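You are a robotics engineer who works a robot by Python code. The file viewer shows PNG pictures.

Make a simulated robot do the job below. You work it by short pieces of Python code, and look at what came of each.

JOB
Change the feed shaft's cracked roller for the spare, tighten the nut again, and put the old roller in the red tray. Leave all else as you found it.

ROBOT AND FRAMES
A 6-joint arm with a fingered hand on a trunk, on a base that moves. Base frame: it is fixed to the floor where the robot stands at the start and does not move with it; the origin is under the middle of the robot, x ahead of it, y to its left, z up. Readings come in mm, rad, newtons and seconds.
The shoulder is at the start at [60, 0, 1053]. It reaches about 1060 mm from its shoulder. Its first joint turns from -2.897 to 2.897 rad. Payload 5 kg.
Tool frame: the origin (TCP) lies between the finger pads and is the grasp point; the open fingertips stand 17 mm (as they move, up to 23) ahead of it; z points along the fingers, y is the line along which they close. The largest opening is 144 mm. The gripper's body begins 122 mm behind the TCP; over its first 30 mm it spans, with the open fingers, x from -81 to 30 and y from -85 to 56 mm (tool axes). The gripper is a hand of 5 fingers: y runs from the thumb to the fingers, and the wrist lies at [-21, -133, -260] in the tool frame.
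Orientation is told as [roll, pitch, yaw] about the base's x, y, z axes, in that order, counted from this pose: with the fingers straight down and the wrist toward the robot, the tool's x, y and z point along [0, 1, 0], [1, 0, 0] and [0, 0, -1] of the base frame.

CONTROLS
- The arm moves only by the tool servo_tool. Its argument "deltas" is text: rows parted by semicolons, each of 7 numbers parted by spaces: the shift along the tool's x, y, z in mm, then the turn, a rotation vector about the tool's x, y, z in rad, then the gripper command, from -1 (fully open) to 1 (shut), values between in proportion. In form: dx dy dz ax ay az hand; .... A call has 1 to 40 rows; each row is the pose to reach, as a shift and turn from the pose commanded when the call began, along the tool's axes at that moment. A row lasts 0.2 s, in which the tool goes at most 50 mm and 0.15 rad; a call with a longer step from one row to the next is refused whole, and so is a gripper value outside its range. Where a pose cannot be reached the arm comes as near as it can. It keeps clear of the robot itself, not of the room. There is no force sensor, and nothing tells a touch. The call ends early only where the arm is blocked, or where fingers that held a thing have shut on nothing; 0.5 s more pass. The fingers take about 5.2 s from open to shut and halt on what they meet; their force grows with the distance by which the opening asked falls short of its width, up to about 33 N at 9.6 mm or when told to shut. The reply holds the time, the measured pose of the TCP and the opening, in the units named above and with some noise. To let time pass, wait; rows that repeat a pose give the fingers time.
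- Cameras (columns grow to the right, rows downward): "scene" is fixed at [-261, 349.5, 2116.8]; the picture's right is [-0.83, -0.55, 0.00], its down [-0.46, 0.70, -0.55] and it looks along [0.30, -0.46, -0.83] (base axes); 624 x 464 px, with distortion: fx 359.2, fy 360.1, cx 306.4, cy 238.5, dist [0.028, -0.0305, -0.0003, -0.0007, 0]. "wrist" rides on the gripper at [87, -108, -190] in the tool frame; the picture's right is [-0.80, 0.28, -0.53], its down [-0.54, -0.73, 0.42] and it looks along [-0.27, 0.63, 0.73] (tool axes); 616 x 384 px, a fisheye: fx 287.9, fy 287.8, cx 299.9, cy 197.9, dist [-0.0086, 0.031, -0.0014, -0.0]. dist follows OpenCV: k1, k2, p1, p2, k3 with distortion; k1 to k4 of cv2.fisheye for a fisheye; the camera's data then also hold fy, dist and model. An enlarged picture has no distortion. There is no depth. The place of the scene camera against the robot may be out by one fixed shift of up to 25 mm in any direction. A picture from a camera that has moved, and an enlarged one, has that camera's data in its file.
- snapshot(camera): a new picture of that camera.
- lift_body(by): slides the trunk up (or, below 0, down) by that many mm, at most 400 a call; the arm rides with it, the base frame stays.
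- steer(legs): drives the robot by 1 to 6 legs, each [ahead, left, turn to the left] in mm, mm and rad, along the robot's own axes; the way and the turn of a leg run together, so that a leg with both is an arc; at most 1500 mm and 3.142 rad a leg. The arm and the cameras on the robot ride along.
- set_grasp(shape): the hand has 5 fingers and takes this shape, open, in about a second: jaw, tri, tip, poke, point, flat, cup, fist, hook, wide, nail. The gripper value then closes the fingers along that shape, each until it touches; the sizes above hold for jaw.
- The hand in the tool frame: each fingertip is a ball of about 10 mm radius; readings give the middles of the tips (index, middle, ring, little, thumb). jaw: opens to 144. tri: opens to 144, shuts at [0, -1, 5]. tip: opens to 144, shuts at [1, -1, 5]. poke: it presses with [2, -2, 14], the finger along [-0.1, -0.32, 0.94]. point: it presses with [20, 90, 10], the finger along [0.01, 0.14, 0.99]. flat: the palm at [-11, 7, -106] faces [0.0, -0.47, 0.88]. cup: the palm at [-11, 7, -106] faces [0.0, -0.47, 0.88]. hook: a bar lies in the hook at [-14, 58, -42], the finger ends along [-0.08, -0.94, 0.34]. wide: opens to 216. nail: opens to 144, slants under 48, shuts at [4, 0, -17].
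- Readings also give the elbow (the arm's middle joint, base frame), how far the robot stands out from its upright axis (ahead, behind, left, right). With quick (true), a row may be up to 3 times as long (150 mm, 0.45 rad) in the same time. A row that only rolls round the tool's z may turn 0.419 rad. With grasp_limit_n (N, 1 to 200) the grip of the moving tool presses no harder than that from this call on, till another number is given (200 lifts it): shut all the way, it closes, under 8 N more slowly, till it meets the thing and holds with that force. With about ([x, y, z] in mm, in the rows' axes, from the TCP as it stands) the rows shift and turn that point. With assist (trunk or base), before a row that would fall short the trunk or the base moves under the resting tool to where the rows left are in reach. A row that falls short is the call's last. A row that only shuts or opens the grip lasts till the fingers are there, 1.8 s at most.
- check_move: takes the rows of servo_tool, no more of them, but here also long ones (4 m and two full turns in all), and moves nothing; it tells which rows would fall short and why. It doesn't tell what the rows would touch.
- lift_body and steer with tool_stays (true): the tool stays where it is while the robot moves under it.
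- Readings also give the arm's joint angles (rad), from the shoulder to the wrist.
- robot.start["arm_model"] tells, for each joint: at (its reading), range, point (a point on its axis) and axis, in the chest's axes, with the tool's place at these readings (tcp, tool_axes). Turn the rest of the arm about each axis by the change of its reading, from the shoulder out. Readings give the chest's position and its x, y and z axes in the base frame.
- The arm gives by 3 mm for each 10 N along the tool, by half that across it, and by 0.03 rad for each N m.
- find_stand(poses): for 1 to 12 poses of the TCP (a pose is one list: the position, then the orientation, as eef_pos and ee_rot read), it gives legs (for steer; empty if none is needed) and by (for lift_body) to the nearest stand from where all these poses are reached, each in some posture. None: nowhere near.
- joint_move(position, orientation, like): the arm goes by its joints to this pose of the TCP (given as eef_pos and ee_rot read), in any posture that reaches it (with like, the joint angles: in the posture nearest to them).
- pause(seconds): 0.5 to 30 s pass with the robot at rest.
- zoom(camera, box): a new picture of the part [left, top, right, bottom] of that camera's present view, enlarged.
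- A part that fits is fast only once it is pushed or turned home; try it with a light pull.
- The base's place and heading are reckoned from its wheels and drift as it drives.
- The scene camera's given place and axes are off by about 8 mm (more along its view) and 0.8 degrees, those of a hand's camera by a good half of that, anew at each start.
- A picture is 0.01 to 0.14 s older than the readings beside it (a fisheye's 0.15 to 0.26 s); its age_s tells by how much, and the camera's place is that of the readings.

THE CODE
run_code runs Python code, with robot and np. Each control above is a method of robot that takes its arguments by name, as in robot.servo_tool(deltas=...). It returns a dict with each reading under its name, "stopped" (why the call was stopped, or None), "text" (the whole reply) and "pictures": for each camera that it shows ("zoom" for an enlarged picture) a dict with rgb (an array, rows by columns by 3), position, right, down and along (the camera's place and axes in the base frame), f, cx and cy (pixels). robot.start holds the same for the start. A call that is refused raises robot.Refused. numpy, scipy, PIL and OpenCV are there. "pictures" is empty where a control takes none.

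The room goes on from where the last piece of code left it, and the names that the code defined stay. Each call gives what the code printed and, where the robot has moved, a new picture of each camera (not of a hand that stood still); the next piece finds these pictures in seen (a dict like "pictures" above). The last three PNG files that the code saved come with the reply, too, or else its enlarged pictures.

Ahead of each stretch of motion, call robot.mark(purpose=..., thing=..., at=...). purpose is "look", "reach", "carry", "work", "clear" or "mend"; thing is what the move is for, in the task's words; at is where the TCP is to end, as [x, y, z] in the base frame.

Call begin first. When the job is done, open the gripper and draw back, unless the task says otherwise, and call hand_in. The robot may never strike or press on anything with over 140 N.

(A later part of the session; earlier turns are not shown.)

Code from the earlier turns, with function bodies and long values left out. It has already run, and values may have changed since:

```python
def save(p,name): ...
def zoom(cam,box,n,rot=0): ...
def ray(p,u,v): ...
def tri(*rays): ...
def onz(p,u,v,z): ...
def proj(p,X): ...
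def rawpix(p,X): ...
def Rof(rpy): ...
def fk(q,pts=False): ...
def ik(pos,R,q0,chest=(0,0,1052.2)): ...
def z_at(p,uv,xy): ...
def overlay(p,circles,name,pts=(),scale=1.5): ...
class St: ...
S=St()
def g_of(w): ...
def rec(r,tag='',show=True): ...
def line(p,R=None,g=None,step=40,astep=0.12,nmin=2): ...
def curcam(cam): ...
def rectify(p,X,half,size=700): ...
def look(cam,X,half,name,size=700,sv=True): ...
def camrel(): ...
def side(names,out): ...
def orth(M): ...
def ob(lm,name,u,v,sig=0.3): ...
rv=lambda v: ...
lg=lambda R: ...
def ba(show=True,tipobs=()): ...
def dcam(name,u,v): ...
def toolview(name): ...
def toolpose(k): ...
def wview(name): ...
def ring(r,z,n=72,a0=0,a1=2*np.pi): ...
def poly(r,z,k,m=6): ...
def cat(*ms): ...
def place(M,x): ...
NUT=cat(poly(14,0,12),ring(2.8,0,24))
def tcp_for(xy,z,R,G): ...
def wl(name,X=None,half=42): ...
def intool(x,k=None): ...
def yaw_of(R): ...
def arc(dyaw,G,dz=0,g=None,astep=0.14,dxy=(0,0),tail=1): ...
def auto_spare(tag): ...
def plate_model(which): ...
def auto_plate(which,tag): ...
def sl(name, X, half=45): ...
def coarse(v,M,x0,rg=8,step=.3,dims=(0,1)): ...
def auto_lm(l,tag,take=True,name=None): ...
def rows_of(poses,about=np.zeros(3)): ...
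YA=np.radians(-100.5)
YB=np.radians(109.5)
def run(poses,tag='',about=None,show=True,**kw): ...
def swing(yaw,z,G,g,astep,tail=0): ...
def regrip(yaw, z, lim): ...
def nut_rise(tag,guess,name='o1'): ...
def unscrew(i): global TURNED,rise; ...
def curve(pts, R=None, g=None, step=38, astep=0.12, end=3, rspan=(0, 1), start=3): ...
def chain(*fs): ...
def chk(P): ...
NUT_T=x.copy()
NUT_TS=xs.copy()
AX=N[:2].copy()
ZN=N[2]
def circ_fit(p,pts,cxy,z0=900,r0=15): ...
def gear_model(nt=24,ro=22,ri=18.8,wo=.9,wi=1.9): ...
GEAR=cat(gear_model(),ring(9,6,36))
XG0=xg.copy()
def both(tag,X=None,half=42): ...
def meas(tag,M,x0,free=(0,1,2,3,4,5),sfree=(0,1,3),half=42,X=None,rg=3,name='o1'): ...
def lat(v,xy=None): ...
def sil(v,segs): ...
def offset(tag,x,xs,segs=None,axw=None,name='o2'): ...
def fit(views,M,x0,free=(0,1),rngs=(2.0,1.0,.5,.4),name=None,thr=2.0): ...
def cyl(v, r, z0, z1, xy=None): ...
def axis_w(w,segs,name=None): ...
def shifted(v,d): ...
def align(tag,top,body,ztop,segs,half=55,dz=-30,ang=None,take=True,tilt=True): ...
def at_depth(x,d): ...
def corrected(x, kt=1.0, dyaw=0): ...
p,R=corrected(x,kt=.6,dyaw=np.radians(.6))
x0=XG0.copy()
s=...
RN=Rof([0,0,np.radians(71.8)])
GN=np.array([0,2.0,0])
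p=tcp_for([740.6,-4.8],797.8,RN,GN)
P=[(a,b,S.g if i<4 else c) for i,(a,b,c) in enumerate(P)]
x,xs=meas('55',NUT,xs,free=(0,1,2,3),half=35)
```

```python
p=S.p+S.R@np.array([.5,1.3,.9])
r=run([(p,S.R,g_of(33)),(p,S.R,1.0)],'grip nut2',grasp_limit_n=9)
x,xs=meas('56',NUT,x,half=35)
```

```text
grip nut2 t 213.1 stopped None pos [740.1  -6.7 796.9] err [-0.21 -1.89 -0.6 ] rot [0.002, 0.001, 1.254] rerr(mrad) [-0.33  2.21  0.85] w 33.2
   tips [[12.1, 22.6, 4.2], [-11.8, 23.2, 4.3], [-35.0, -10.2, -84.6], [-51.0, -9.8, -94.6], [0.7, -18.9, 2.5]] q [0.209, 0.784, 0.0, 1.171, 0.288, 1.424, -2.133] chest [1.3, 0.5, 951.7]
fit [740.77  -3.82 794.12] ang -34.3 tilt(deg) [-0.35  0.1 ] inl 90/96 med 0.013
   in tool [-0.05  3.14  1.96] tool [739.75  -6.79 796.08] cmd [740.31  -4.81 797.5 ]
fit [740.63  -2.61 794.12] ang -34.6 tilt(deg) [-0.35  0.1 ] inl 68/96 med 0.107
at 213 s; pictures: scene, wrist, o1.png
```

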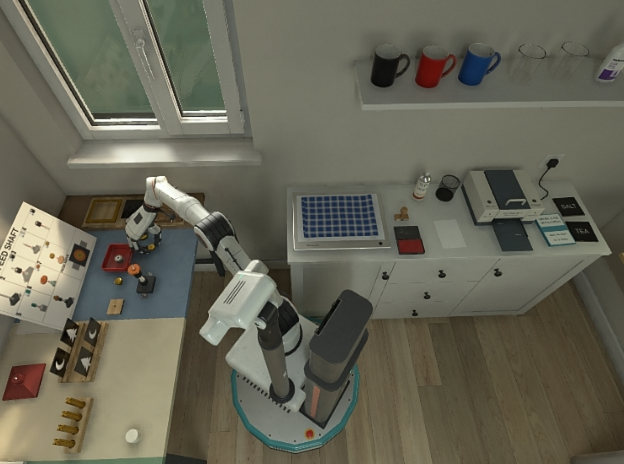

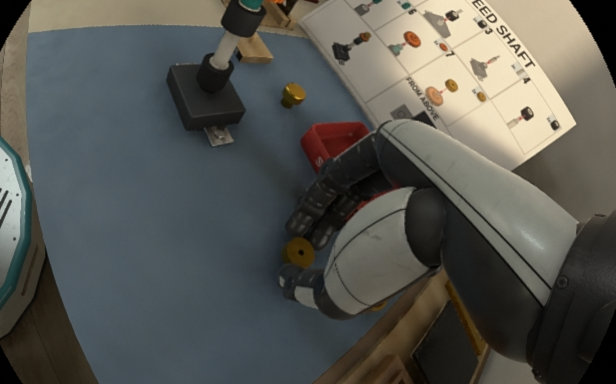

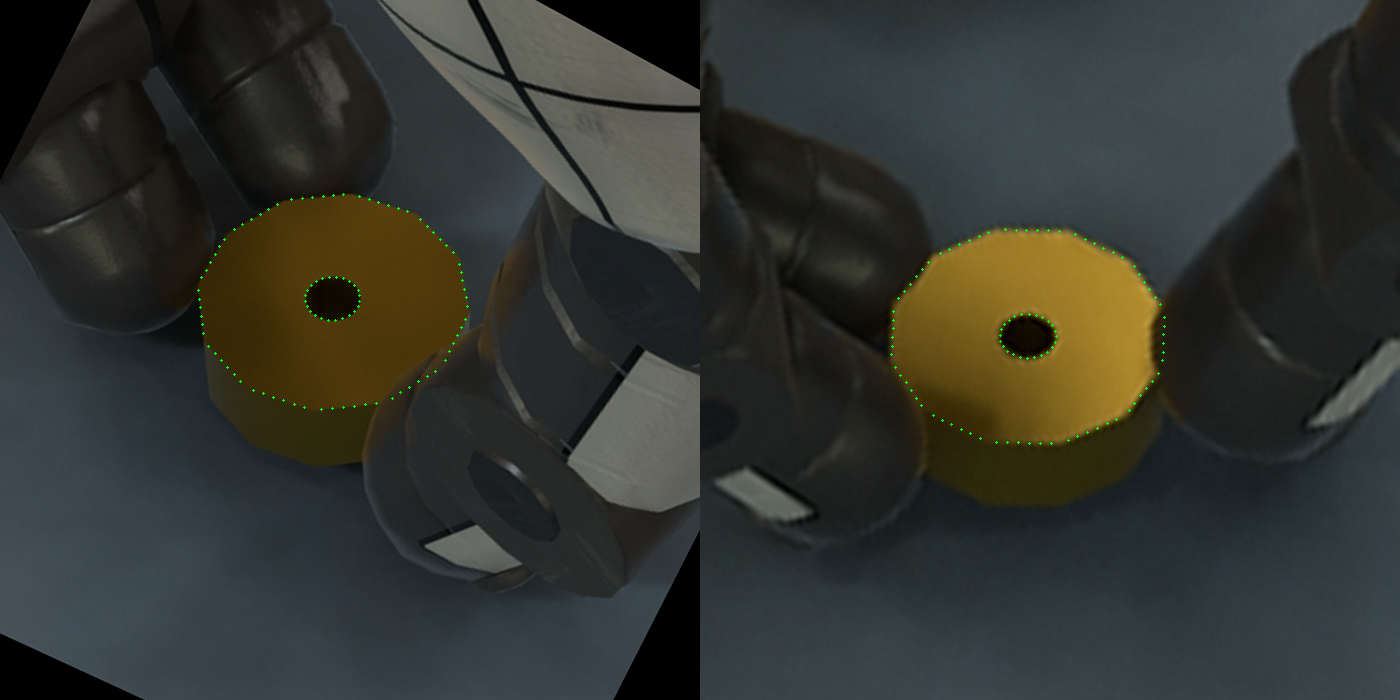

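```python
p=S.p+[0,0,1.3]
r=run([(p,S.R,1.0)]*4,'grip nut2b',grasp_limit_n=10)
x,xs=meas('57',NUT,x,half=35)
```

```text
grip nut2b t 214.1 stopped None pos [741.1  -6.3 798.8] err [ 0.79 -1.49 -0.  ] rot [0.0, 0.001, 1.254] rerr(mrad) [-0.95  0.31  0.85] w 25.0
   tips [[11.9, 20.6, 4.2], [-12.0, 21.0, 4.8], [-36.2, -5.4, -93.3], [-51.4, -8.3, -100.1], [0.7, -18.9, 3.1]] q [0.209, 0.782, 0.0, 1.168, 0.286, 1.428, -2.133] chest [1.3, 0.5, 951.7]
fit [741.39  -3.11 795.24] ang -35.6 tilt(deg) [-1.01 -1.8 ] inl 70/96 med 0.018
   in tool [-0.12  3.23  2.62] tool [740.27  -6.14 797.87] cmd [740.31  -4.81 798.8 ]
fit [740.86  -2.78 795.24] ang -35.0 tilt(deg) [-1.01 -1.8 ] inl 58/96 med 0.105
at 214 s; pictures: scene, wrist, o1.png
```

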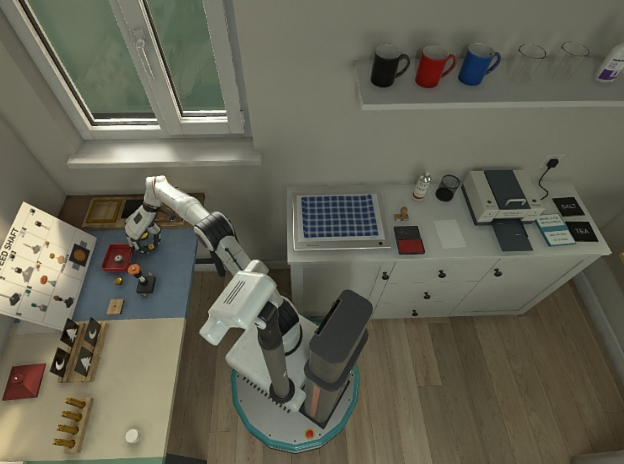

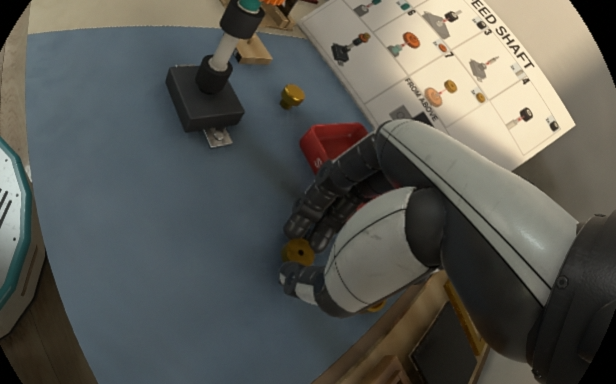

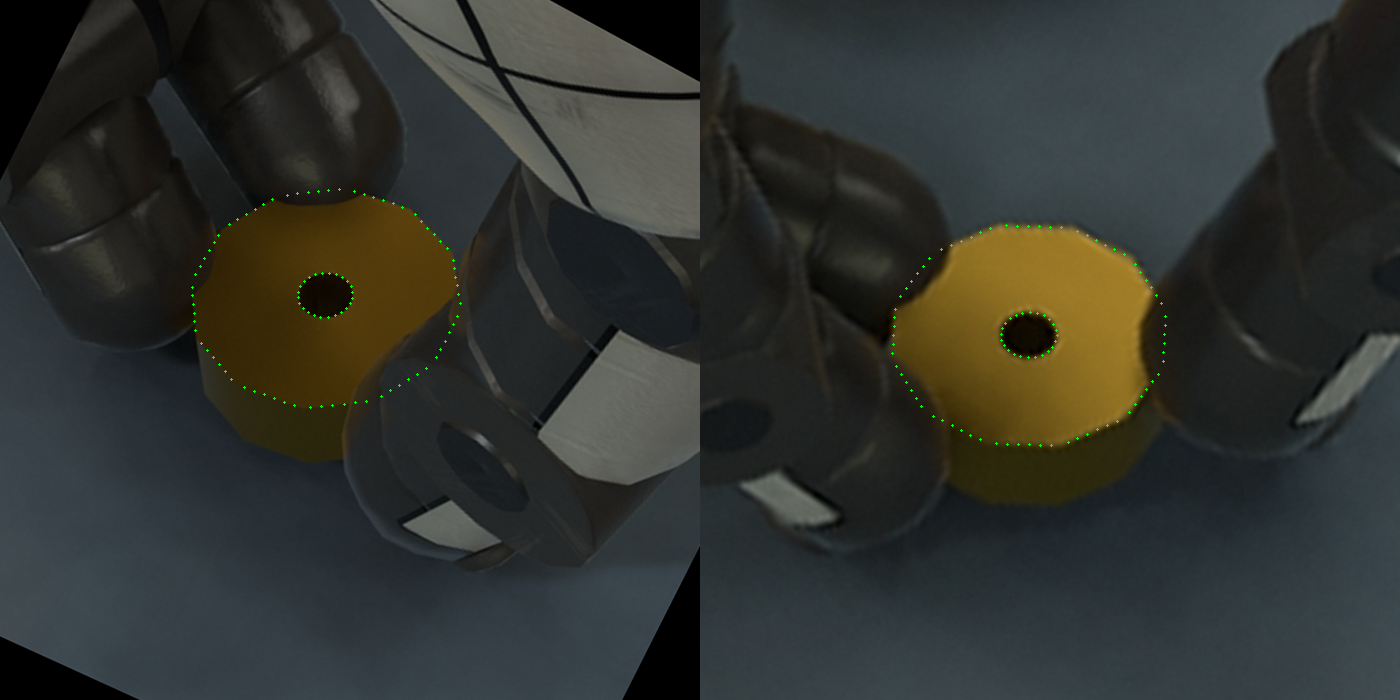

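```python
RB=Rof([0,0,YB]);GN=np.array([-.1,3.0,0]);p=tcp_for(AX,972,RB,GN)
robot.mark(purpose='carry',thing='nut',at=[p[0],p[1],949])
p0=S.p.copy();r=run([(p0+[0,0,d],S.R,1.0) for d in (2,6,11,14,15)],'nut up')
x,xs=meas('58',NUT,x+[0,0,15,0,0,0],half=35)
assert abs(intool(x)[2]-3)<3 and np.abs(x[4:]).max()<.12
P=curve([S.p+[0,0,40],S.p+[0,0,180],p+[0,0,26],p],RB,end=4,rspan=(0,.85));P+=[P[-1]];chk(P)
r=run(P,'nut over shaft')
x=align('59',NUT,None,969,[(2.5,928.5,936)],dz=-20,half=42,ang=x[3]+np.radians(37.7))
print('bottom',at_depth(x,15)-np.r_[AX,0])
```

```text
nut up t 215.6 stopped None pos [741.6  -6.2 813.2] err [ 1.29 -1.39 -0.6 ] rot [0.0, 0.001, 1.254] rerr(mrad) [-0.95  0.31  0.85] w 24.5
   tips [[11.9, 20.6, 4.2], [-12.0, 21.0, 4.8], [-36.2, -5.4, -93.3], [-51.4, -8.3, -100.1], [0.7, -18.9, 3.1]] q [0.209, 0.766, 0.0, 1.157, 0.271, 1.454, -2.122] chest [1.3, 0.5, 951.7]
fit [742.59  -2.95 809.38] ang -35.7 tilt(deg) [-1.63 -2.55] inl 70/96 med 0.015
   in tool [-0.68  3.87  3.62] tool [740.74  -6.41 813.  ] cmd [740.31  -4.81 813.8 ]
fit [741.45  -2.61 809.38] ang -36.2 tilt(deg) [-1.63 -2.55] inl 60/96 med 0.069
15 every row is in reach
nut over shaft t 218.9 stopped None pos [628.1 130.5 973.2] err [ 0.01 -0.23  0.6 ] rot [-0.002, 0.001, 1.913] rerr(mrad) [-0.27 -2.22  1.87] w 24.4
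   tips [[12.3, 19.9, 5.4], [-11.9, 19.9, 4.0], [-36.2, -5.4, -93.3], [-51.4, -8.3, -100.1], [0.7, -18.9, 3.1]] q [-0.016, 0.552, 0.0, 1.112, -0.093, 2.08, -2.597] chest [1.0, 0.9, 951.7]
fit [626.78 132.79   0.  ] ang 0.0 tilt(deg) [0. 0.] inl 17/30 med 0.093
fit [627.46 133.51 969.  ] ang 0.3 tilt(deg) [0. 0.] inl 61/96 med 0.080
fit [627.3  131.76 969.  ] ang -0.6 tilt(deg) [0. 0.] inl 54/96 med 0.123
fit [626.97 131.96 969.46] ang 1.0 tilt(deg) [-0.29 -0.91] inl 125/192 med 0.059
TOP OFFSET [ 0.19 -1.13] z 969.46 (wrist z 971.31) cmd [628.09 130.73 972.6 ]
bottom [  0.43  -1.21 954.46]
at 219 s; pictures: scene, wrist, o2.png, o1.png
```

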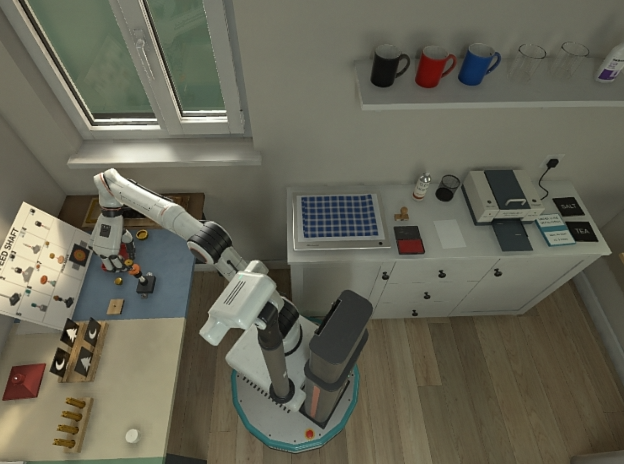

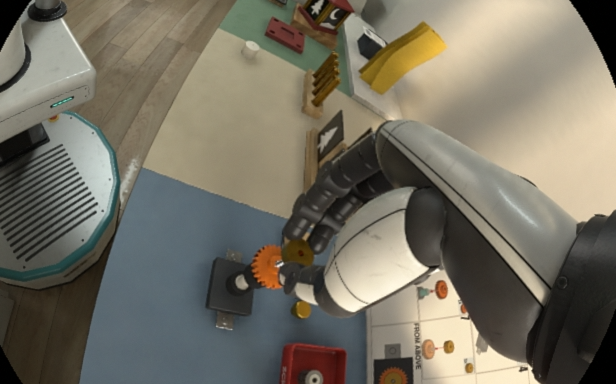

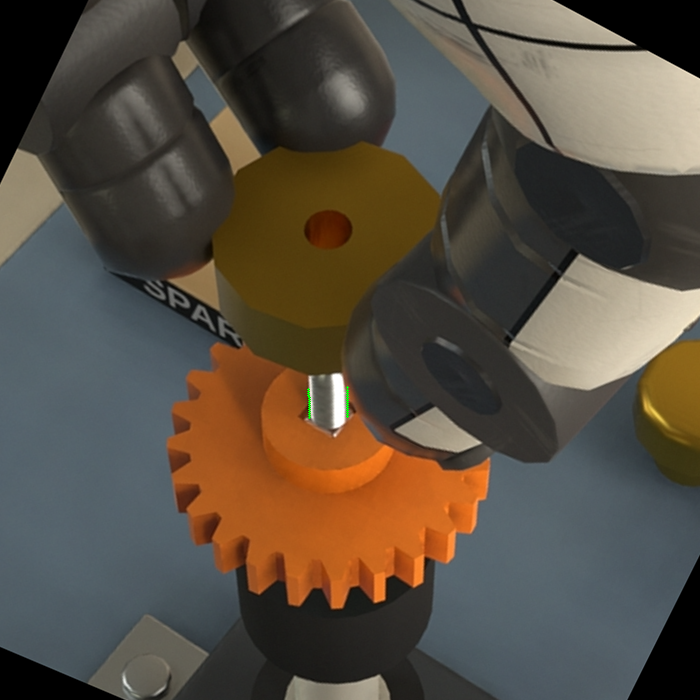

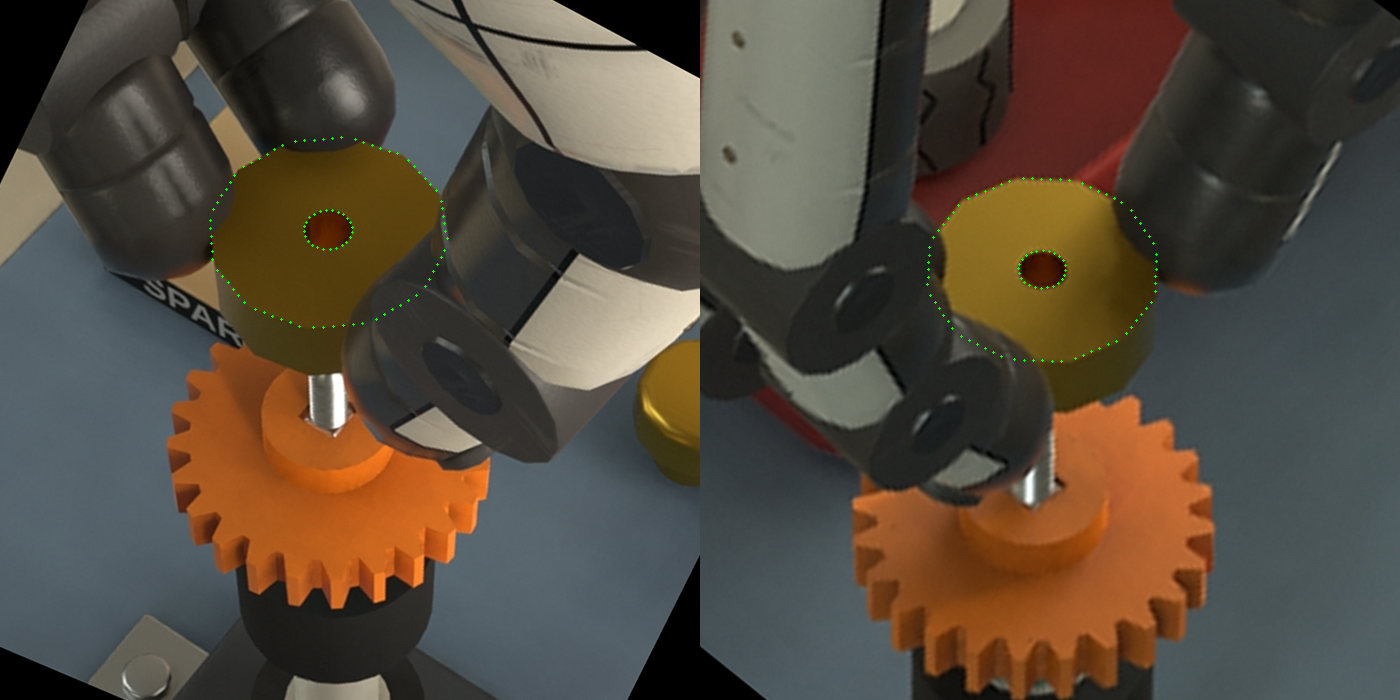

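```python
def axis_w(w,segs,name=None):
    k=int(np.argmax(np.abs(lat(w))))
    if isinstance(segs,str):
        x0=coarse(w,GEAR,[*AX,921.4,np.radians(-1.5),0,0],4);return fit([w],GEAR,x0,free=(0,1,3),rngs=(1,.6,.4),name=name)[:2]-GEAR_OFF
    M=sil(w,segs);x0=coarse(w,M,[*AX,0,0,0,0],rg=4,step=.15,dims=(k,k))
    return fit([w],M,x0,free=(k,),rngs=(.6,.5),name=name)[:2]
GEAR_OFF=np.zeros(2);w=wview('v59');d=axis_w(w,'gear')-axis_w(w,[(2.5,928.5,936)]);GEAR_OFF=lat(w)*(lat(w)@d);print(GEAR_OFF)
p,R=corrected(x);print(p-S.p)
r=run([(p+[0,0,-d],R,1.0) for d in (1.5,5,9,12,13.5,14,14)],'nut at tip')
x=align('60',NUT,None,955.5,'gear',dz=-20,half=42,ang=x[3])
print('bottom',at_depth(x,15)-np.r_[AX,0])
```

```text
fit [627.21 134.1  921.4 ] ang -1.4 tilt(deg) [0. 0.] inl 90/180 med 0.046
fit [626.87 133.09   0.  ] ang 0.0 tilt(deg) [0. 0.] inl 18/30 med 0.057
[ 0.02 -0.01]
[-0.15  1.12 -0.02]
nut at tip t 220.4 stopped None pos [628.3 132.2 958.1] err [ 0.36  0.35 -0.48] rot [0.019, -0.01, 1.912] rerr(mrad) [-1.94  5.4   0.99] w 24.4
   tips [[12.8, 20.7, 4.4], [-12.1, 20.6, 5.1], [-36.2, -5.4, -93.3], [-51.4, -8.3, -100.1], [0.7, -18.9, 3.1]] q [-0.017, 0.571, 0.0, 1.122, -0.084, 2.068, -2.594] chest [1.1, 1.0, 951.7]
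fit [625.02 129.13 921.4 ] ang -1.4 tilt(deg) [0. 0.] inl 38/180 med 0.186
fit [627.82 137.79 955.5 ] ang -1.9 tilt(deg) [0. 0.] inl 65/96 med 0.046
fit [626.17 133.94 955.5 ] ang 0.7 tilt(deg) [0. 0.] inl 63/96 med 0.056
fit [626.67 133.86 954.89] ang 2.4 tilt(deg) [-3.35  0.44] inl 104/192 med 0.098
TOP OFFSET [-0.11  0.77] z 954.89 (wrist z 960.99) cmd [627.94 131.85 958.58]
bottom [ -0.23  -0.11 939.92]
at 220 s; pictures: scene, wrist, o2.png, o1.png
```

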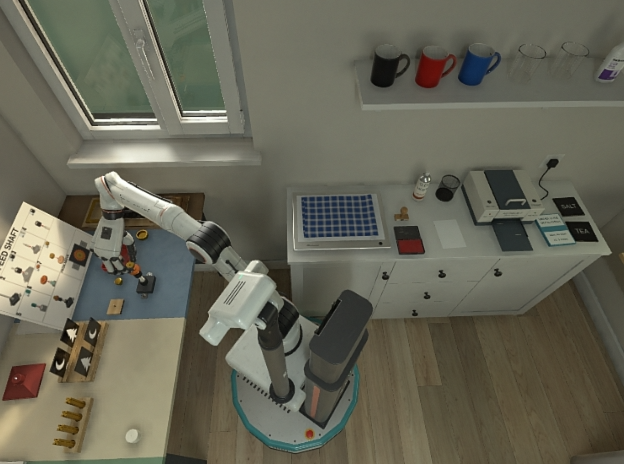

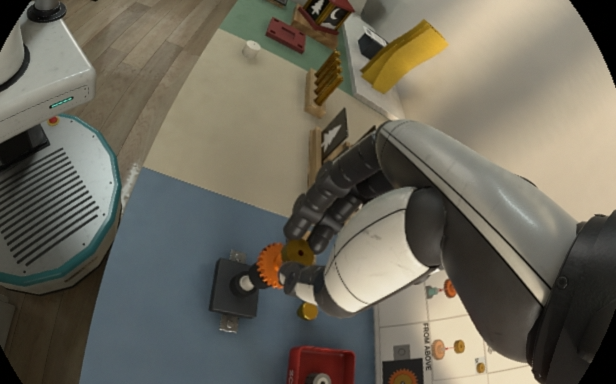

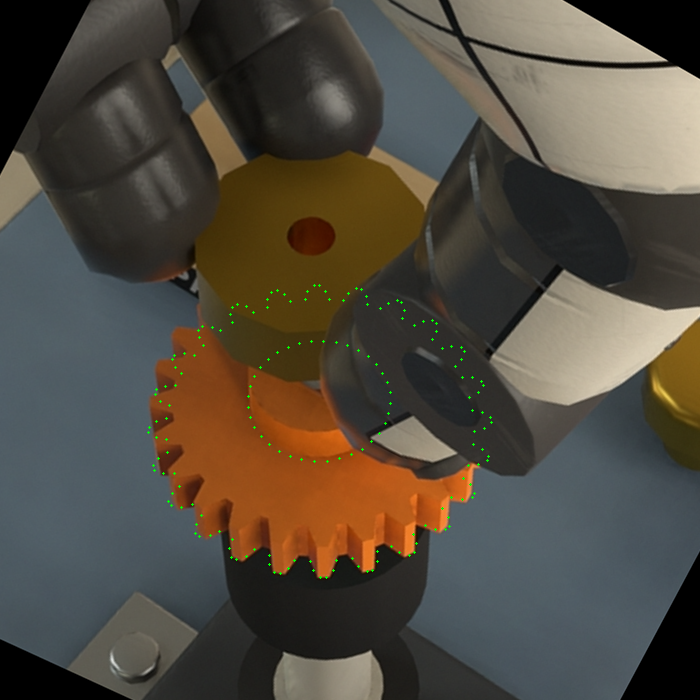

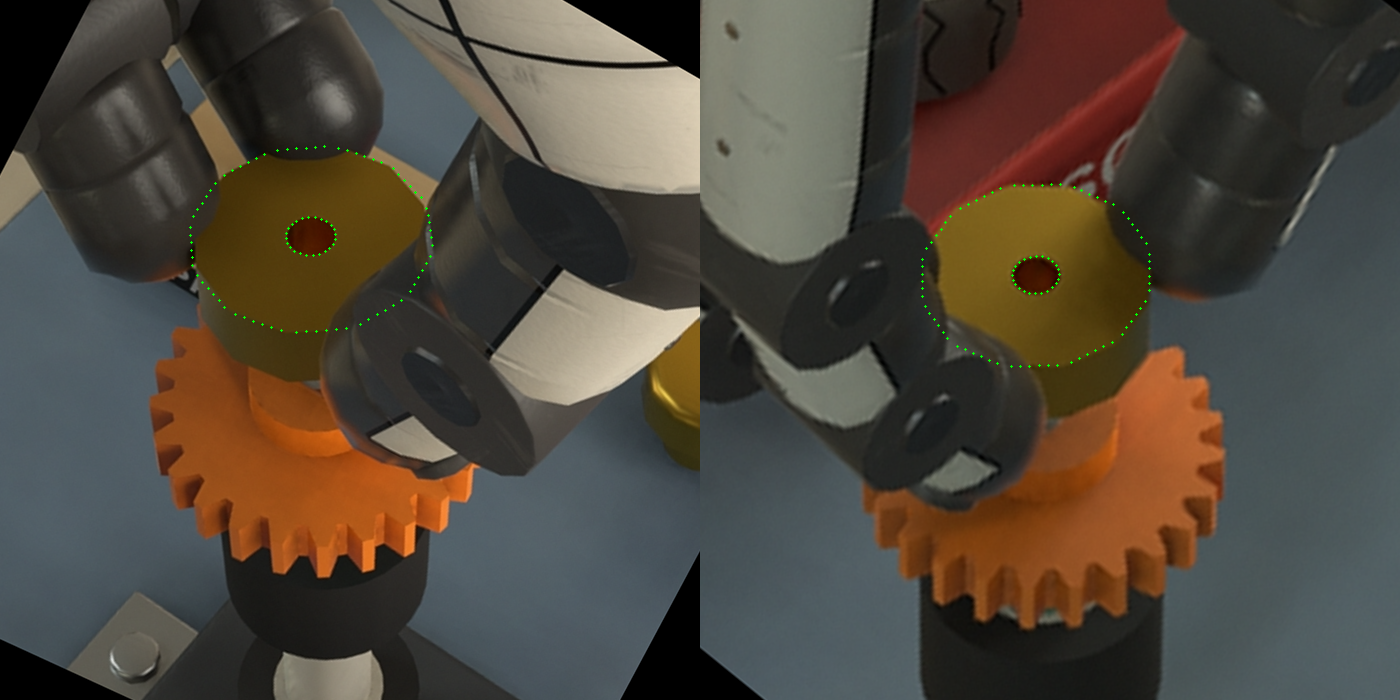

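```python
def axis_g(w,name=None):
    x0=coarse(w,GEAR,[*AX,921.4,np.radians(-1.5),0,0],2.4);return fit([w],GEAR,x0,free=(0,1,3),rngs=(1,.6,.4),name=name)[:2]
_aw=axis_w
axis_w=lambda w,segs,name=None: axis_g(w,name) if isinstance(segs,str) else _aw(w,segs,name)
x=align('60',NUT,None,955.5,'gear',ang=np.radians(1),take=False)
p=S.p+np.r_[-(at_depth(x,8)[:2]-AX)*.8,0];print(p-S.p)
r=run([(p+[0,0,-d],S.R,1.0) for d in (.5,2,3.5,5,6.5,8,9,9)],'nut on thread')
x=align('61',NUT,None,946.5,'gear',dz=-12,half=38,ang=x[3]);print('rise',x[2]-ZN)
```

```text
fit [626.23 133.23 921.4 ] ang -1.4 tilt(deg) [0. 0.] inl 74/180 med 0.037
fit [626.6  133.69 955.5 ] ang -2.2 tilt(deg) [0. 0.] inl 64/96 med 0.037
fit [626.17 133.94 955.5 ] ang 0.7 tilt(deg) [0. 0.] inl 63/96 med 0.056
fit [626.63 133.88 954.96] ang 0.4 tilt(deg) [-0.76  0.12] inl 126/192 med 0.051
TOP OFFSET [-0.15  0.79] z 954.96 (wrist z 955.27) cmd [627.94 131.85 958.58]
[ 0.13 -0.55  0.  ]
nut on thread t 222.1 stopped None pos [626.6 130.3 949.8] err [-1.47 -1.    0.22] rot [0.019, -0.01, 1.912] rerr(mrad) [-1.94  5.4   0.99] w 24.6
   tips [[12.1, 20.8, 4.9], [-12.1, 20.6, 5.1], [-36.2, -5.4, -93.3], [-51.4, -8.3, -100.1], [0.7, -18.9, 3.1]] q [-0.017, 0.572, 0.0, 1.141, -0.072, 2.044, -2.594] chest [1.1, 0.9, 951.7]
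fit [625.93 133.32 921.4 ] ang -1.6 tilt(deg) [0. 0.] inl 65/180 med 0.052
fit [626.99 133.15 946.5 ] ang -0.4 tilt(deg) [0. 0.] inl 67/96 med 0.038
fit [626.18 133.17 946.5 ] ang 0.5 tilt(deg) [0. 0.] inl 66/96 med 0.064
fit [626.95 133.09 945.5 ] ang 0.3 tilt(deg) [-0.78 -0.29] inl 132/192 med 0.043
TOP OFFSET [0.17 0.01] z 945.50 (wrist z 946.65) cmd [628.07 131.3  949.58]
rise 3.1272691437883395
at 222 s; pictures: scene, wrist, o2.png, o1.png
```

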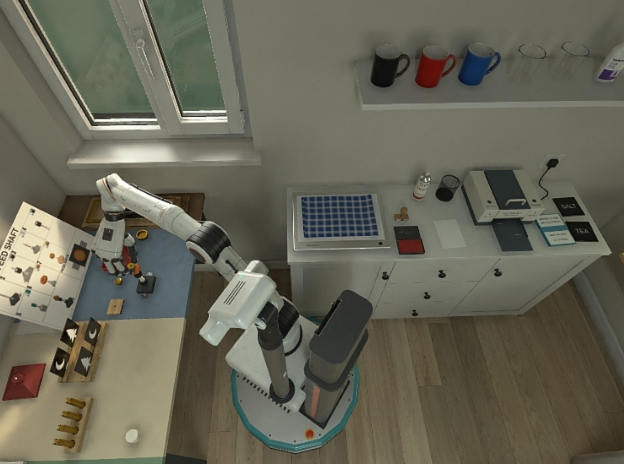

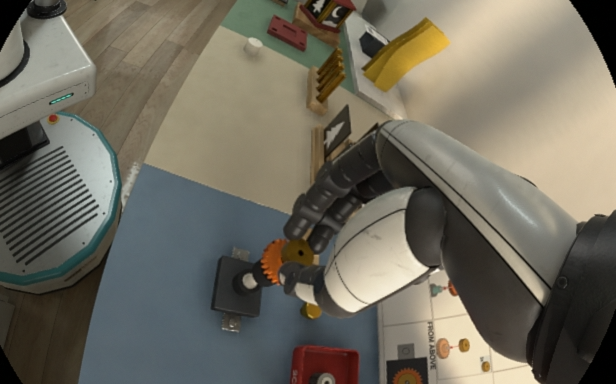

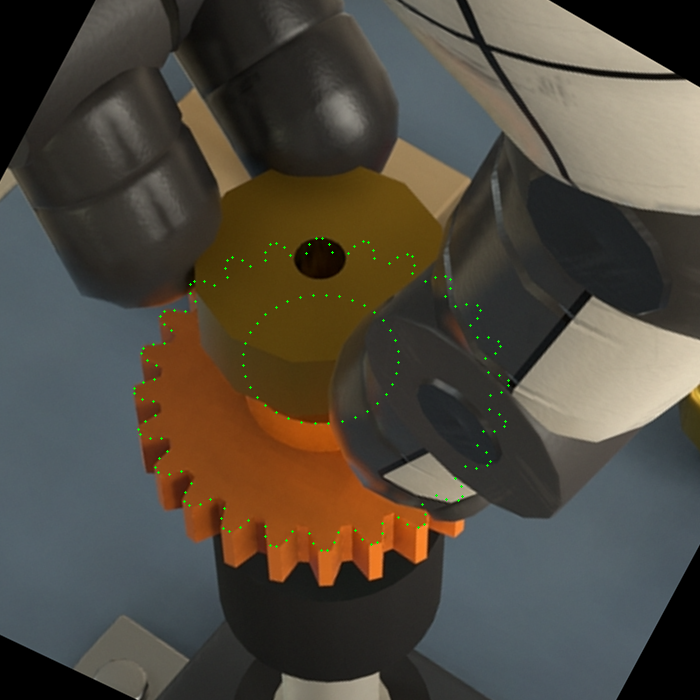

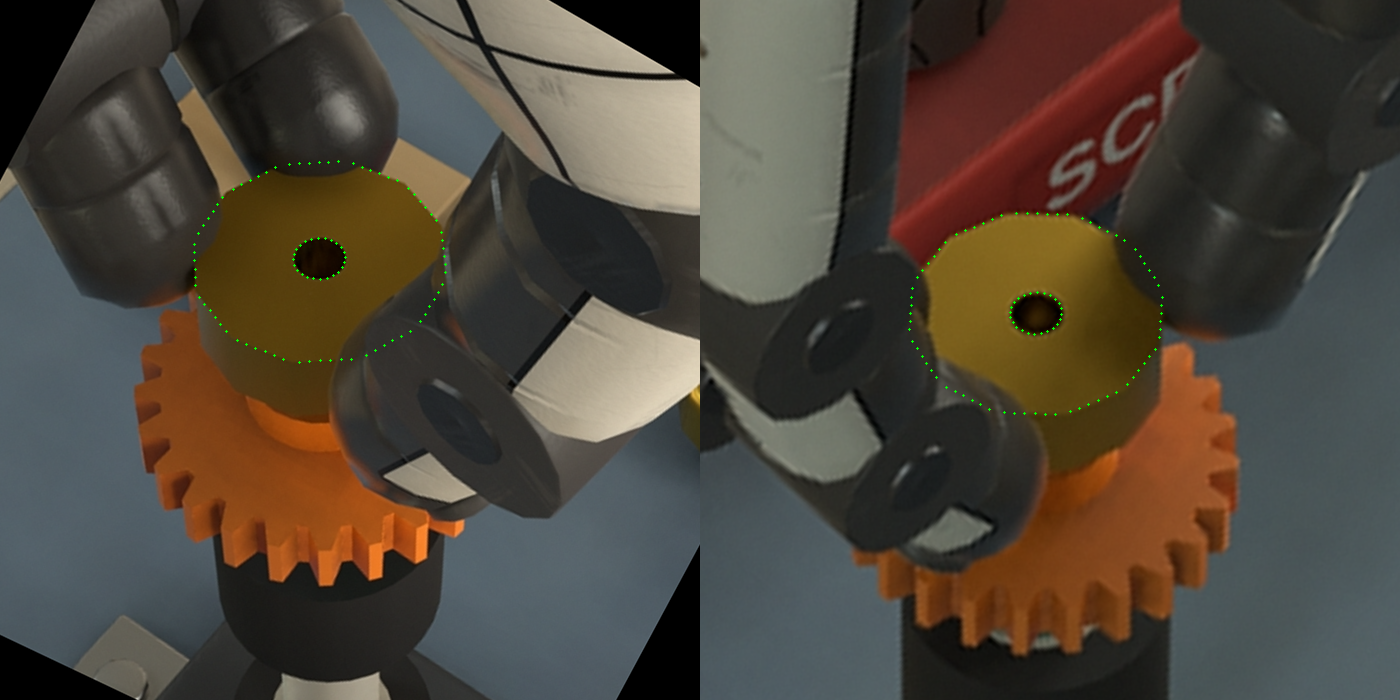

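```python
robot.mark(purpose='work',thing='nut',at=S.p.tolist())
print('before',nut_rise('s62a',3.3))
G1=np.array([0,2.7,0])
r=run(arc(YA-YB,G1,dz=-1.6,dxy=(0,-.2),astep=.16,tail=1),'screw1',about=G1);TURNED=210
wl('v62');w=wview('v62');x=fit([w],NUT,coarse(w,NUT,[*AX,945.3,0,0,0],3),free=(0,1,2,3,4,5),rngs=(1,.6,.4),name='o2');print(intool(x))
assert np.abs(x[4:]).max()<.05 and x[2]<948
GN=np.array([.2,2.0,0]);OFF=np.array([-.4,-.5,-.8])
def back(z):
    # open, level the hand, roll back about the shaft
    Ra=Rof([0,0,yaw_of(S.R)]);p=tcp_for(AX,z,Ra,GN)
    P=chain(lambda:[(S.p,S.R,g_of(44)),(p,Ra,g_of(44))],lambda:arc(YB-yaw_of(S.R),GN,astep=.28,tail=1))
    return P
P=back(ZN+2.8+1.2);P+=[(P[-1][0],P[-1][1],1.0)]
r=run(P,'regrip',about=GN,grasp_limit_n=12)
rise=nut_rise('s62',2.9)
```

```text
fit [627.13 132.96 945.71] ang 0.6 tilt(deg) [0. 0.] inl 59/96 med 0.079
RISE 3.34 side -0.01
before 3.33989765150568
screw1 t 227.3 stopped None pos [628.4 136.5 948.4] err [0.74 0.2  0.42] rot [0.021, -0.012, -1.751] rerr(mrad) [-3.34 -7.25  3.21] w 23.8
   tips [[12.1, 20.8, 4.9], [-11.6, 21.0, 5.4], [-36.2, -5.4, -93.3], [-51.4, -8.3, -100.1], [0.7, -18.9, 3.1]] q [-0.452, 0.545, 0.0, 1.189, -1.342, 2.241, 1.391] chest [1.8, 1.2, 952.4]
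fit [626.49 133.24 945.14] ang 2.8 tilt(deg) [0.2  0.31] inl 67/96 med 0.020
[-0.85  3.3   2.98]
regrip t 234.3 stopped None pos [628.7 130.  945.6] err [ 0.66 -1.77 -1.57] rot [0.002, 0.0, 1.908] rerr(mrad) [-0.66  1.89 -3.14] w 22.2
   tips [[11.9, 20.9, 4.7], [-12.8, 20.3, 5.2], [-34.9, -9.5, -87.0], [-50.4, -9.6, -94.8], [1.0, -19.6, 4.3]] q [-0.019, 0.557, 0.0, 1.171, -0.054, 2.004, -2.583] chest [1.6, 0.2, 951.7]
fit [627.13 132.92 945.23] ang 2.1 tilt(deg) [0. 0.] inl 68/96 med 0.096
RISE 2.85 side -0.05
at 234 s; pictures: scene, wrist, o2.png, o1.png
```

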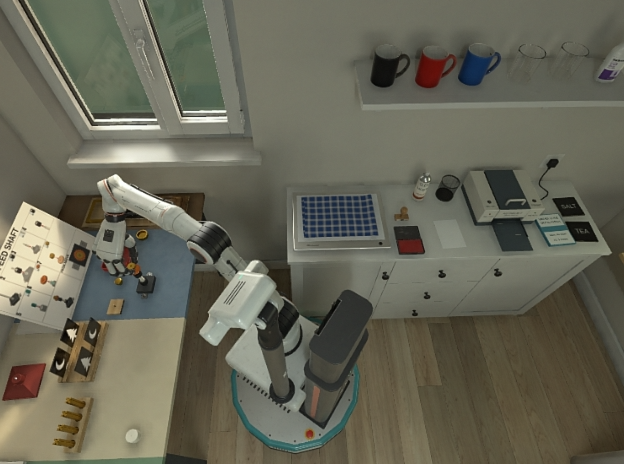

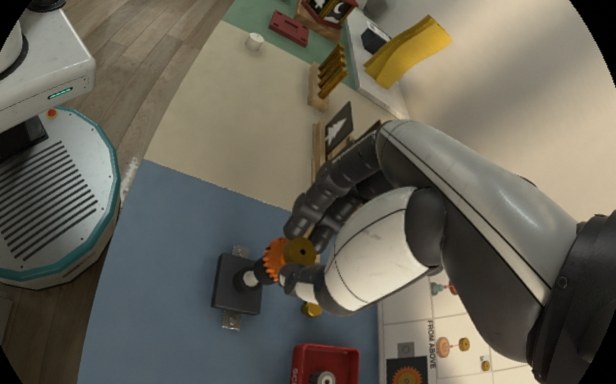

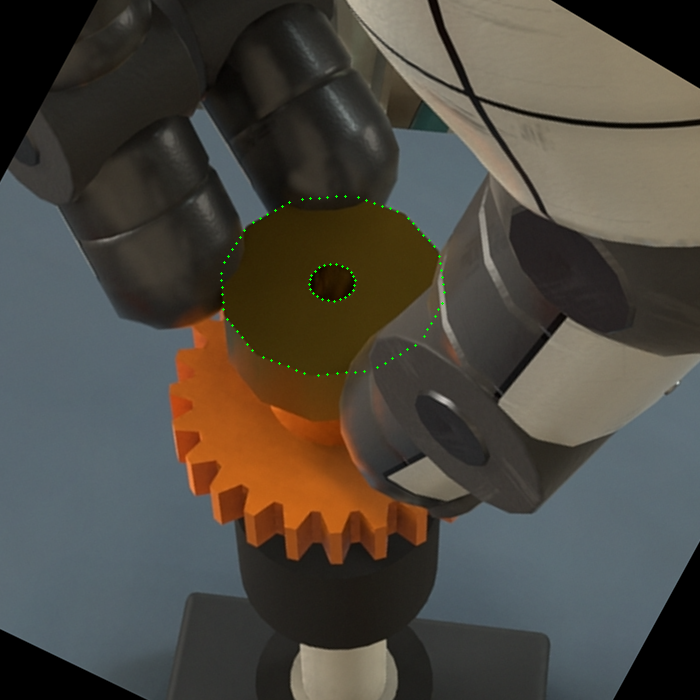

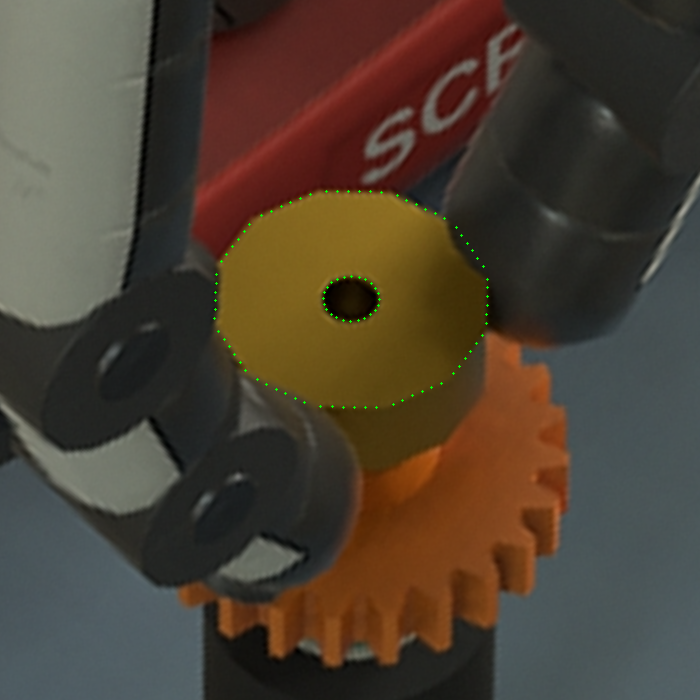

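```python
def screw(i,lim=12):
    global rise,TURNED
    run(arc(YA-YB,GN,dz=-.6,astep=.2,tail=0),'screw%d'%i,about=GN);TURNED+=210
    P=back(ZN+rise-.47+1.0);P+=[(P[-1][0],P[-1][1],1.0)]
    run(P,'regrip',about=GN,grasp_limit_n=lim)
    old=rise;rise=nut_rise('sd%d'%i,rise-.47)
    return abs(old-rise-.467)<.15
for i in range(2,7):
    if not screw(i): break
print(TURNED,rise)
```

```text
screw2 t 238.8 stopped None pos [628.1 135.  945. ] err [ 0.75 -0.59 -1.57] rot [0.001, -0.003, -1.756] rerr(mrad) [-3.13 -0.43 -1.94] w 19.9
   tips [[11.6, 20.0, 5.0], [-12.8, 20.3, 5.2], [-35.9, -6.3, -92.9], [-52.4, -8.0, -100.2], [1.1, -19.6, 4.5]] q [-0.443, 0.555, 0.0, 1.175, -1.337, 2.253, 1.372] chest [1.3, 1.6, 952.4]
regrip t 246.0 stopped None pos [629.1 132.  946.6] err [1.06 0.23 0.04] rot [0.002, 0.001, 1.91] rerr(mrad) [-1.61  1.55 -1.14] w 18.4
   tips [[12.2, 19.8, 6.2], [-12.6, 18.7, 6.4], [-34.8, -10.2, -85.9], [-51.2, -10.8, -95.0], [1.1, -19.6, 4.5]] q [-0.019, 0.557, 0.0, 1.168, -0.054, 2.002, -2.58] chest [1.3, 1.0, 952.3]
fit [627.13 132.9  944.76] ang 5.3 tilt(deg) [0. 0.] inl 69/96 med 0.082
RISE 2.38 side -0.06
screw3 t 250.4 stopped None pos [627.  135.3 945.1] err [-0.35 -0.29 -0.86] rot [0.002, -0.003, -1.758] rerr(mrad) [-3.32 -1.41 -3.94] w 19.6
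   tips [[11.6, 18.9, 4.8], [-13.1, 18.2, 4.9], [-34.6, -5.9, -92.6], [-53.6, -7.8, -100.2], [-1.5, -19.6, 4.0]] q [-0.443, 0.552, 0.0, 1.178, -1.333, 2.253, 1.374] chest [1.4, 0.5, 952.4]
regrip t 257.7 stopped None pos [628.1 132.3 945.9] err [ 0.06  0.53 -0.19] rot [0.0, -0.001, 1.912] rerr(mrad) [0.94 0.33 0.86] w 20.9
   tips [[12.0, 20.2, 4.7], [-13.7, 17.7, 5.9], [-34.8, -10.0, -87.1], [-50.6, -9.9, -95.2], [-0.4, -20.4, 2.6]] q [-0.019, 0.557, 0.0, 1.171, -0.052, 2.002, -2.585] chest [1.5, 0.0, 952.4]
fit [627.13 132.95 944.29] ang 9.0 tilt(deg) [0. 0.] inl 69/96 med 0.077
RISE 1.91 side -0.01
screw4 t 262.1 stopped None pos [627.2 135.6 946. ] err [-0.15  0.01  0.51] rot [0.005, 0.001, -1.756] rerr(mrad) [ 0.07 -5.1  -1.95] w 19.2
   tips [[12.0, 20.2, 4.7], [-13.0, 16.7, 5.4], [-34.8, -6.4, -92.8], [-52.4, -8.5, -100.0], [-1.3, -21.1, 3.7]] q [-0.442, 0.546, 0.0, 1.187, -1.326, 2.241, 1.384] chest [1.2, 0.2, 952.5]
regrip t 269.4 stopped None pos [628.5 131.2 944.2] err [ 0.46 -0.57 -1.42] rot [-0.002, -0.004, 1.911] rerr(mrad) [ 4.44 -0.55 -0.14] w 22.3
   tips [[11.3, 19.5, 4.5], [-12.7, 19.6, 4.7], [-35.2, -10.4, -84.6], [-50.9, -10.0, -94.4], [1.4, -20.7, 3.8]] q [-0.019, 0.557, 0.0, 1.175, -0.049, 1.998, -2.585] chest [1.9, 0.9, 953.4]
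fit [627.13 132.92 943.83] ang 8.9 tilt(deg) [0. 0.] inl 65/96 med 0.103
RISE 1.46 side -0.04
screw5 t 273.9 stopped None pos [627.3 136.  944. ] err [-0.05  0.41 -1.02] rot [0.002, -0.002, -1.759] rerr(mrad) [-2.33 -1.6  -4.94] w 21.5
   tips [[12.6, 18.7, 4.2], [-12.6, 20.4, 4.1], [-35.6, -5.8, -92.4], [-53.0, -7.6, -99.9], [0.4, -19.9, 3.2]] q [-0.443, 0.553, 0.0, 1.18, -1.33, 2.25, 1.379] chest [1.7, 1.2, 953.4]
regrip t 281.1 stopped None pos [629.  131.2 943.9] err [ 0.96 -0.57 -1.26] rot [0.001, -0.003, 1.91] rerr(mrad) [ 2.5   1.94 -1.13] w 17.4
   tips [[11.3, 21.2, 5.7], [-12.3, 19.3, 6.1], [-35.2, -10.1, -87.0], [-50.6, -9.9, -95.5], [-0.1, -18.3, 4.0]] q [-0.017, 0.555, 0.0, 1.178, -0.045, 1.993, -2.583] chest [1.9, 0.7, 953.4]
fit [627.13 132.97 943.4 ] ang 10.8 tilt(deg) [0. 0.] inl 61/96 med 0.108
RISE 1.02 side 0.00
screw6 t 285.7 stopped None pos [628.  136.3 943.7] err [ 0.65  0.71 -0.86] rot [0.003, 0.001, -1.752] rerr(mrad) [ 0.44 -3.13  2.05] w 15.8
   tips [[12.1, 20.3, 6.3], [-12.3, 19.3, 6.1], [-36.4, -6.4, -93.0], [-53.4, -8.0, -99.6], [-1.7, -19.8, 4.4]] q [-0.442, 0.55, 0.0, 1.185, -1.323, 2.238, 1.384] chest [1.8, 1.3, 953.4]
regrip t 292.7 stopped None pos [628.2 132.4 943.6] err [ 0.16  0.63 -1.13] rot [0.004, 0.002, 1.912] rerr(mrad) [-3.22  3.1   0.86] w 20.1
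   tips [[13.1, 20.3, 6.4], [-11.5, 18.7, 6.5], [-34.8, -10.1, -86.4], [-50.8, -9.0, -95.4], [0.0, -21.3, 4.1]] q [-0.019, 0.555, 0.0, 1.176, -0.051, 1.993, -2.58] chest [1.9, 0.9, 953.4]
fit [627.13 132.94 942.87] ang 11.3 tilt(deg) [0. 0.] inl 57/96 med 0.117
RISE 0.50 side -0.03
1260 0.4984821088371518
at 293 s; pictures: scene, wrist, o1.png
```

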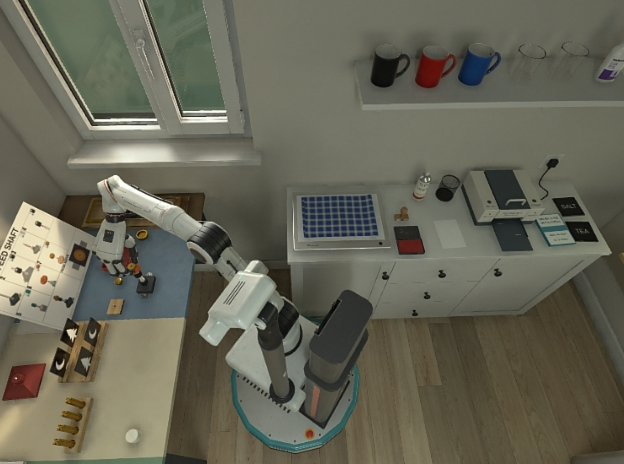

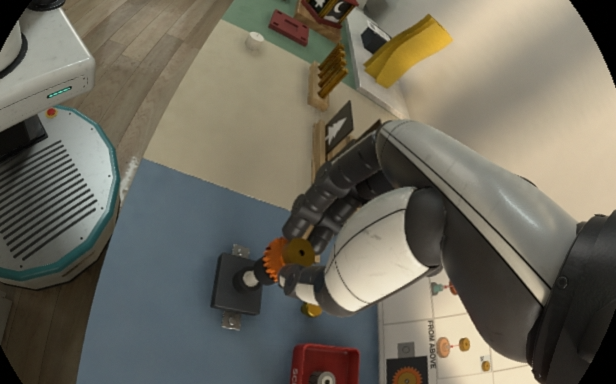

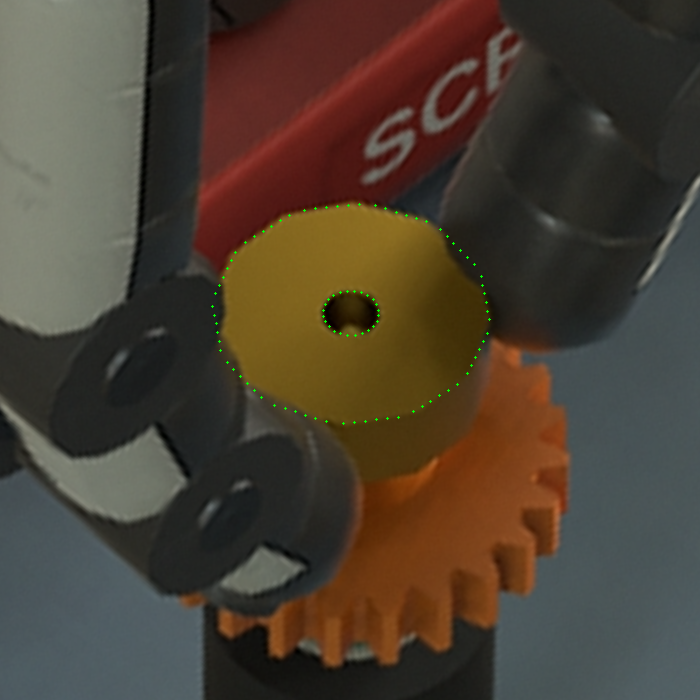

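```python
r=run(arc(np.radians(-180),GN,dz=-.5,astep=.2,tail=0),'screw7',about=GN);TURNED+=180
Yt=np.radians(25.5)
Ra=S.R.copy();p=tcp_for(AX,ZN+.3,Ra,GN)
P=chain(lambda:[(S.p,S.R,g_of(44)),(p,Ra,g_of(44))],lambda:arc(Yt-yaw_of(S.R),GN,astep=.28,tail=1));P+=[(P[-1][0],P[-1][1],1.0)]
r=run(P,'regrip firm',about=GN,grasp_limit_n=200)
def nut_w(tag,a0,name='o1'):
    wl(tag,np.r_[AX,932],36);w=wview(tag)
    xg=fit([w],GEAR,coarse(w,GEAR,[*AX,921.4,np.radians(-1.5),0,0],2.4),free=(0,1,3),rngs=(1,.6,.4))
    x=fit([w],NUT,coarse(w,NUT,[*AX,ZN,np.radians(a0),0,0],3),free=(0,1,2,3),rngs=(1,.6,.4,.4),name=name)
    print('NUT angle %.1f gear %.1f hand %.1f'%(np.degrees(x[3]),np.degrees(xg[3]),np.degrees(S.last['ee_rot'][2])),intool(x));return np.degrees(x[3])
a=nut_w('v70',12)
```

```text
screw7 t 296.7 stopped None pos [626.5 135.8 944.2] err [ 0.17  0.39 -0.03] rot [0.006, -0.006, -1.228] rerr(mrad) [-3.64 -7.66  2.48] w 19.5
   tips [[13.6, 18.9, 5.3], [-13.1, 19.7, 6.1], [-34.8, -6.5, -93.7], [-51.5, -7.8, -100.3], [-0.8, -20.9, 4.0]] q [-0.469, 0.333, 0.0, 1.503, -1.178, 1.716, 1.312] chest [1.7, 1.3, 953.4]
regrip firm t 302.3 stopped None pos [625.7 132.5 943. ] err [ 0.24 -0.05 -0.47] rot [0.0, 0.0, 0.447] rerr(mrad) [0.   0.   1.94] w 18.3
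   tips [[12.5, 18.5, 5.3], [-12.6, 17.7, 4.7], [-35.2, -9.4, -89.0], [-52.8, -9.5, -97.1], [-0.9, -18.6, 2.5]] q [-0.12, 0.049, 0.0, 1.862, 0.14, 0.737, -0.724] chest [0.6, -0.1, 952.4]
fit [627.16 132.03 921.4 ] ang -1.5 tilt(deg) [0. 0.] inl 57/180 med 0.048
fit [626.48 132.32 943.55] ang 21.2 tilt(deg) [0. 0.] inl 71/96 med 0.023
NUT angle 21.2 gear -1.5 hand 25.6 [ 0.72  1.68 -0.94]
at 302 s; pictures: scene, wrist, o1.png
```

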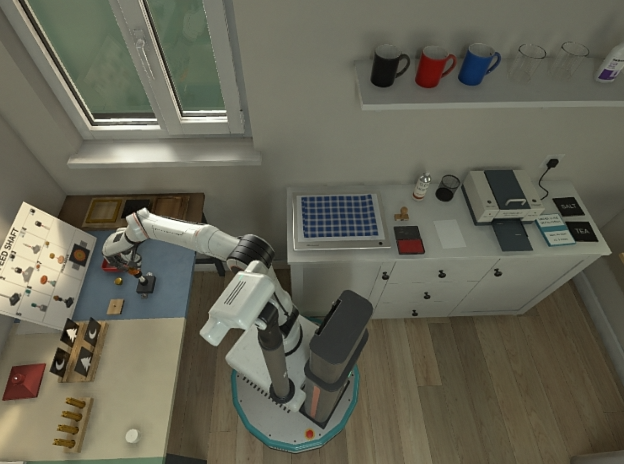

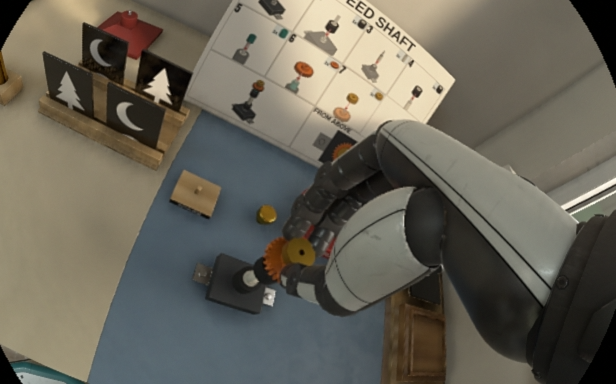

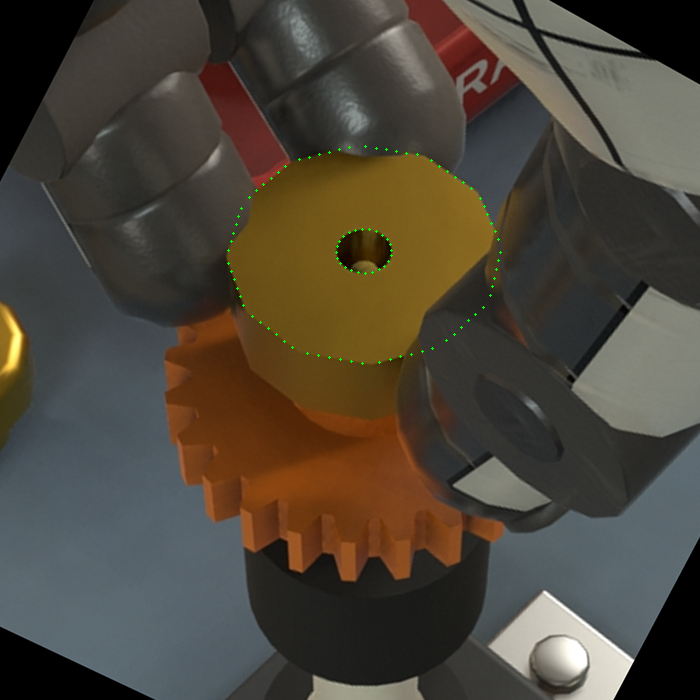

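```python
def tighten(tag,deg=20):
    global a
    run(arc(np.radians(-deg),GN,dz=-.05,astep=.1,tail=2),'tighten',about=GN)
    b=nut_w(tag,a-deg/2);d=(a-b+5)%30-5;a=b;print('>>> hand',deg,'nut followed %.1f'%d);return d
for i in range(3):
    d=tighten('v7%d'%(i+1))
    if d<12: break
```

```text
tighten t 304.2 stopped None pos [625.1 132.8 942.3] err [-0.11 -0.4  -1.12] rot [-0.002, -0.002, 0.099] rerr(mrad) [-1.8  -2.19  3.  ] w 17.3
   tips [[13.1, 17.8, 4.7], [-12.6, 17.7, 4.7], [-36.6, -6.0, -93.1], [-52.1, -7.4, -100.0], [-2.1, -19.2, 3.3]] q [-0.223, 0.014, 0.0, 1.902, -0.314, 0.675, 0.042] chest [0.4, -0.1, 952.4]
fit [626.94 133.23 921.4 ] ang -1.9 tilt(deg) [0. 0.] inl 49/180 med 0.051
fit [626.32 133.88 943.61] ang 12.2 tilt(deg) [0. 0.] inl 70/96 med 0.021
NUT angle 12.2 gear -1.9 hand 5.7 [ 1.08  2.   -1.26]
>>> hand 20 nut followed 9.0
at 304 s; pictures: scene, wrist, o1.png
```

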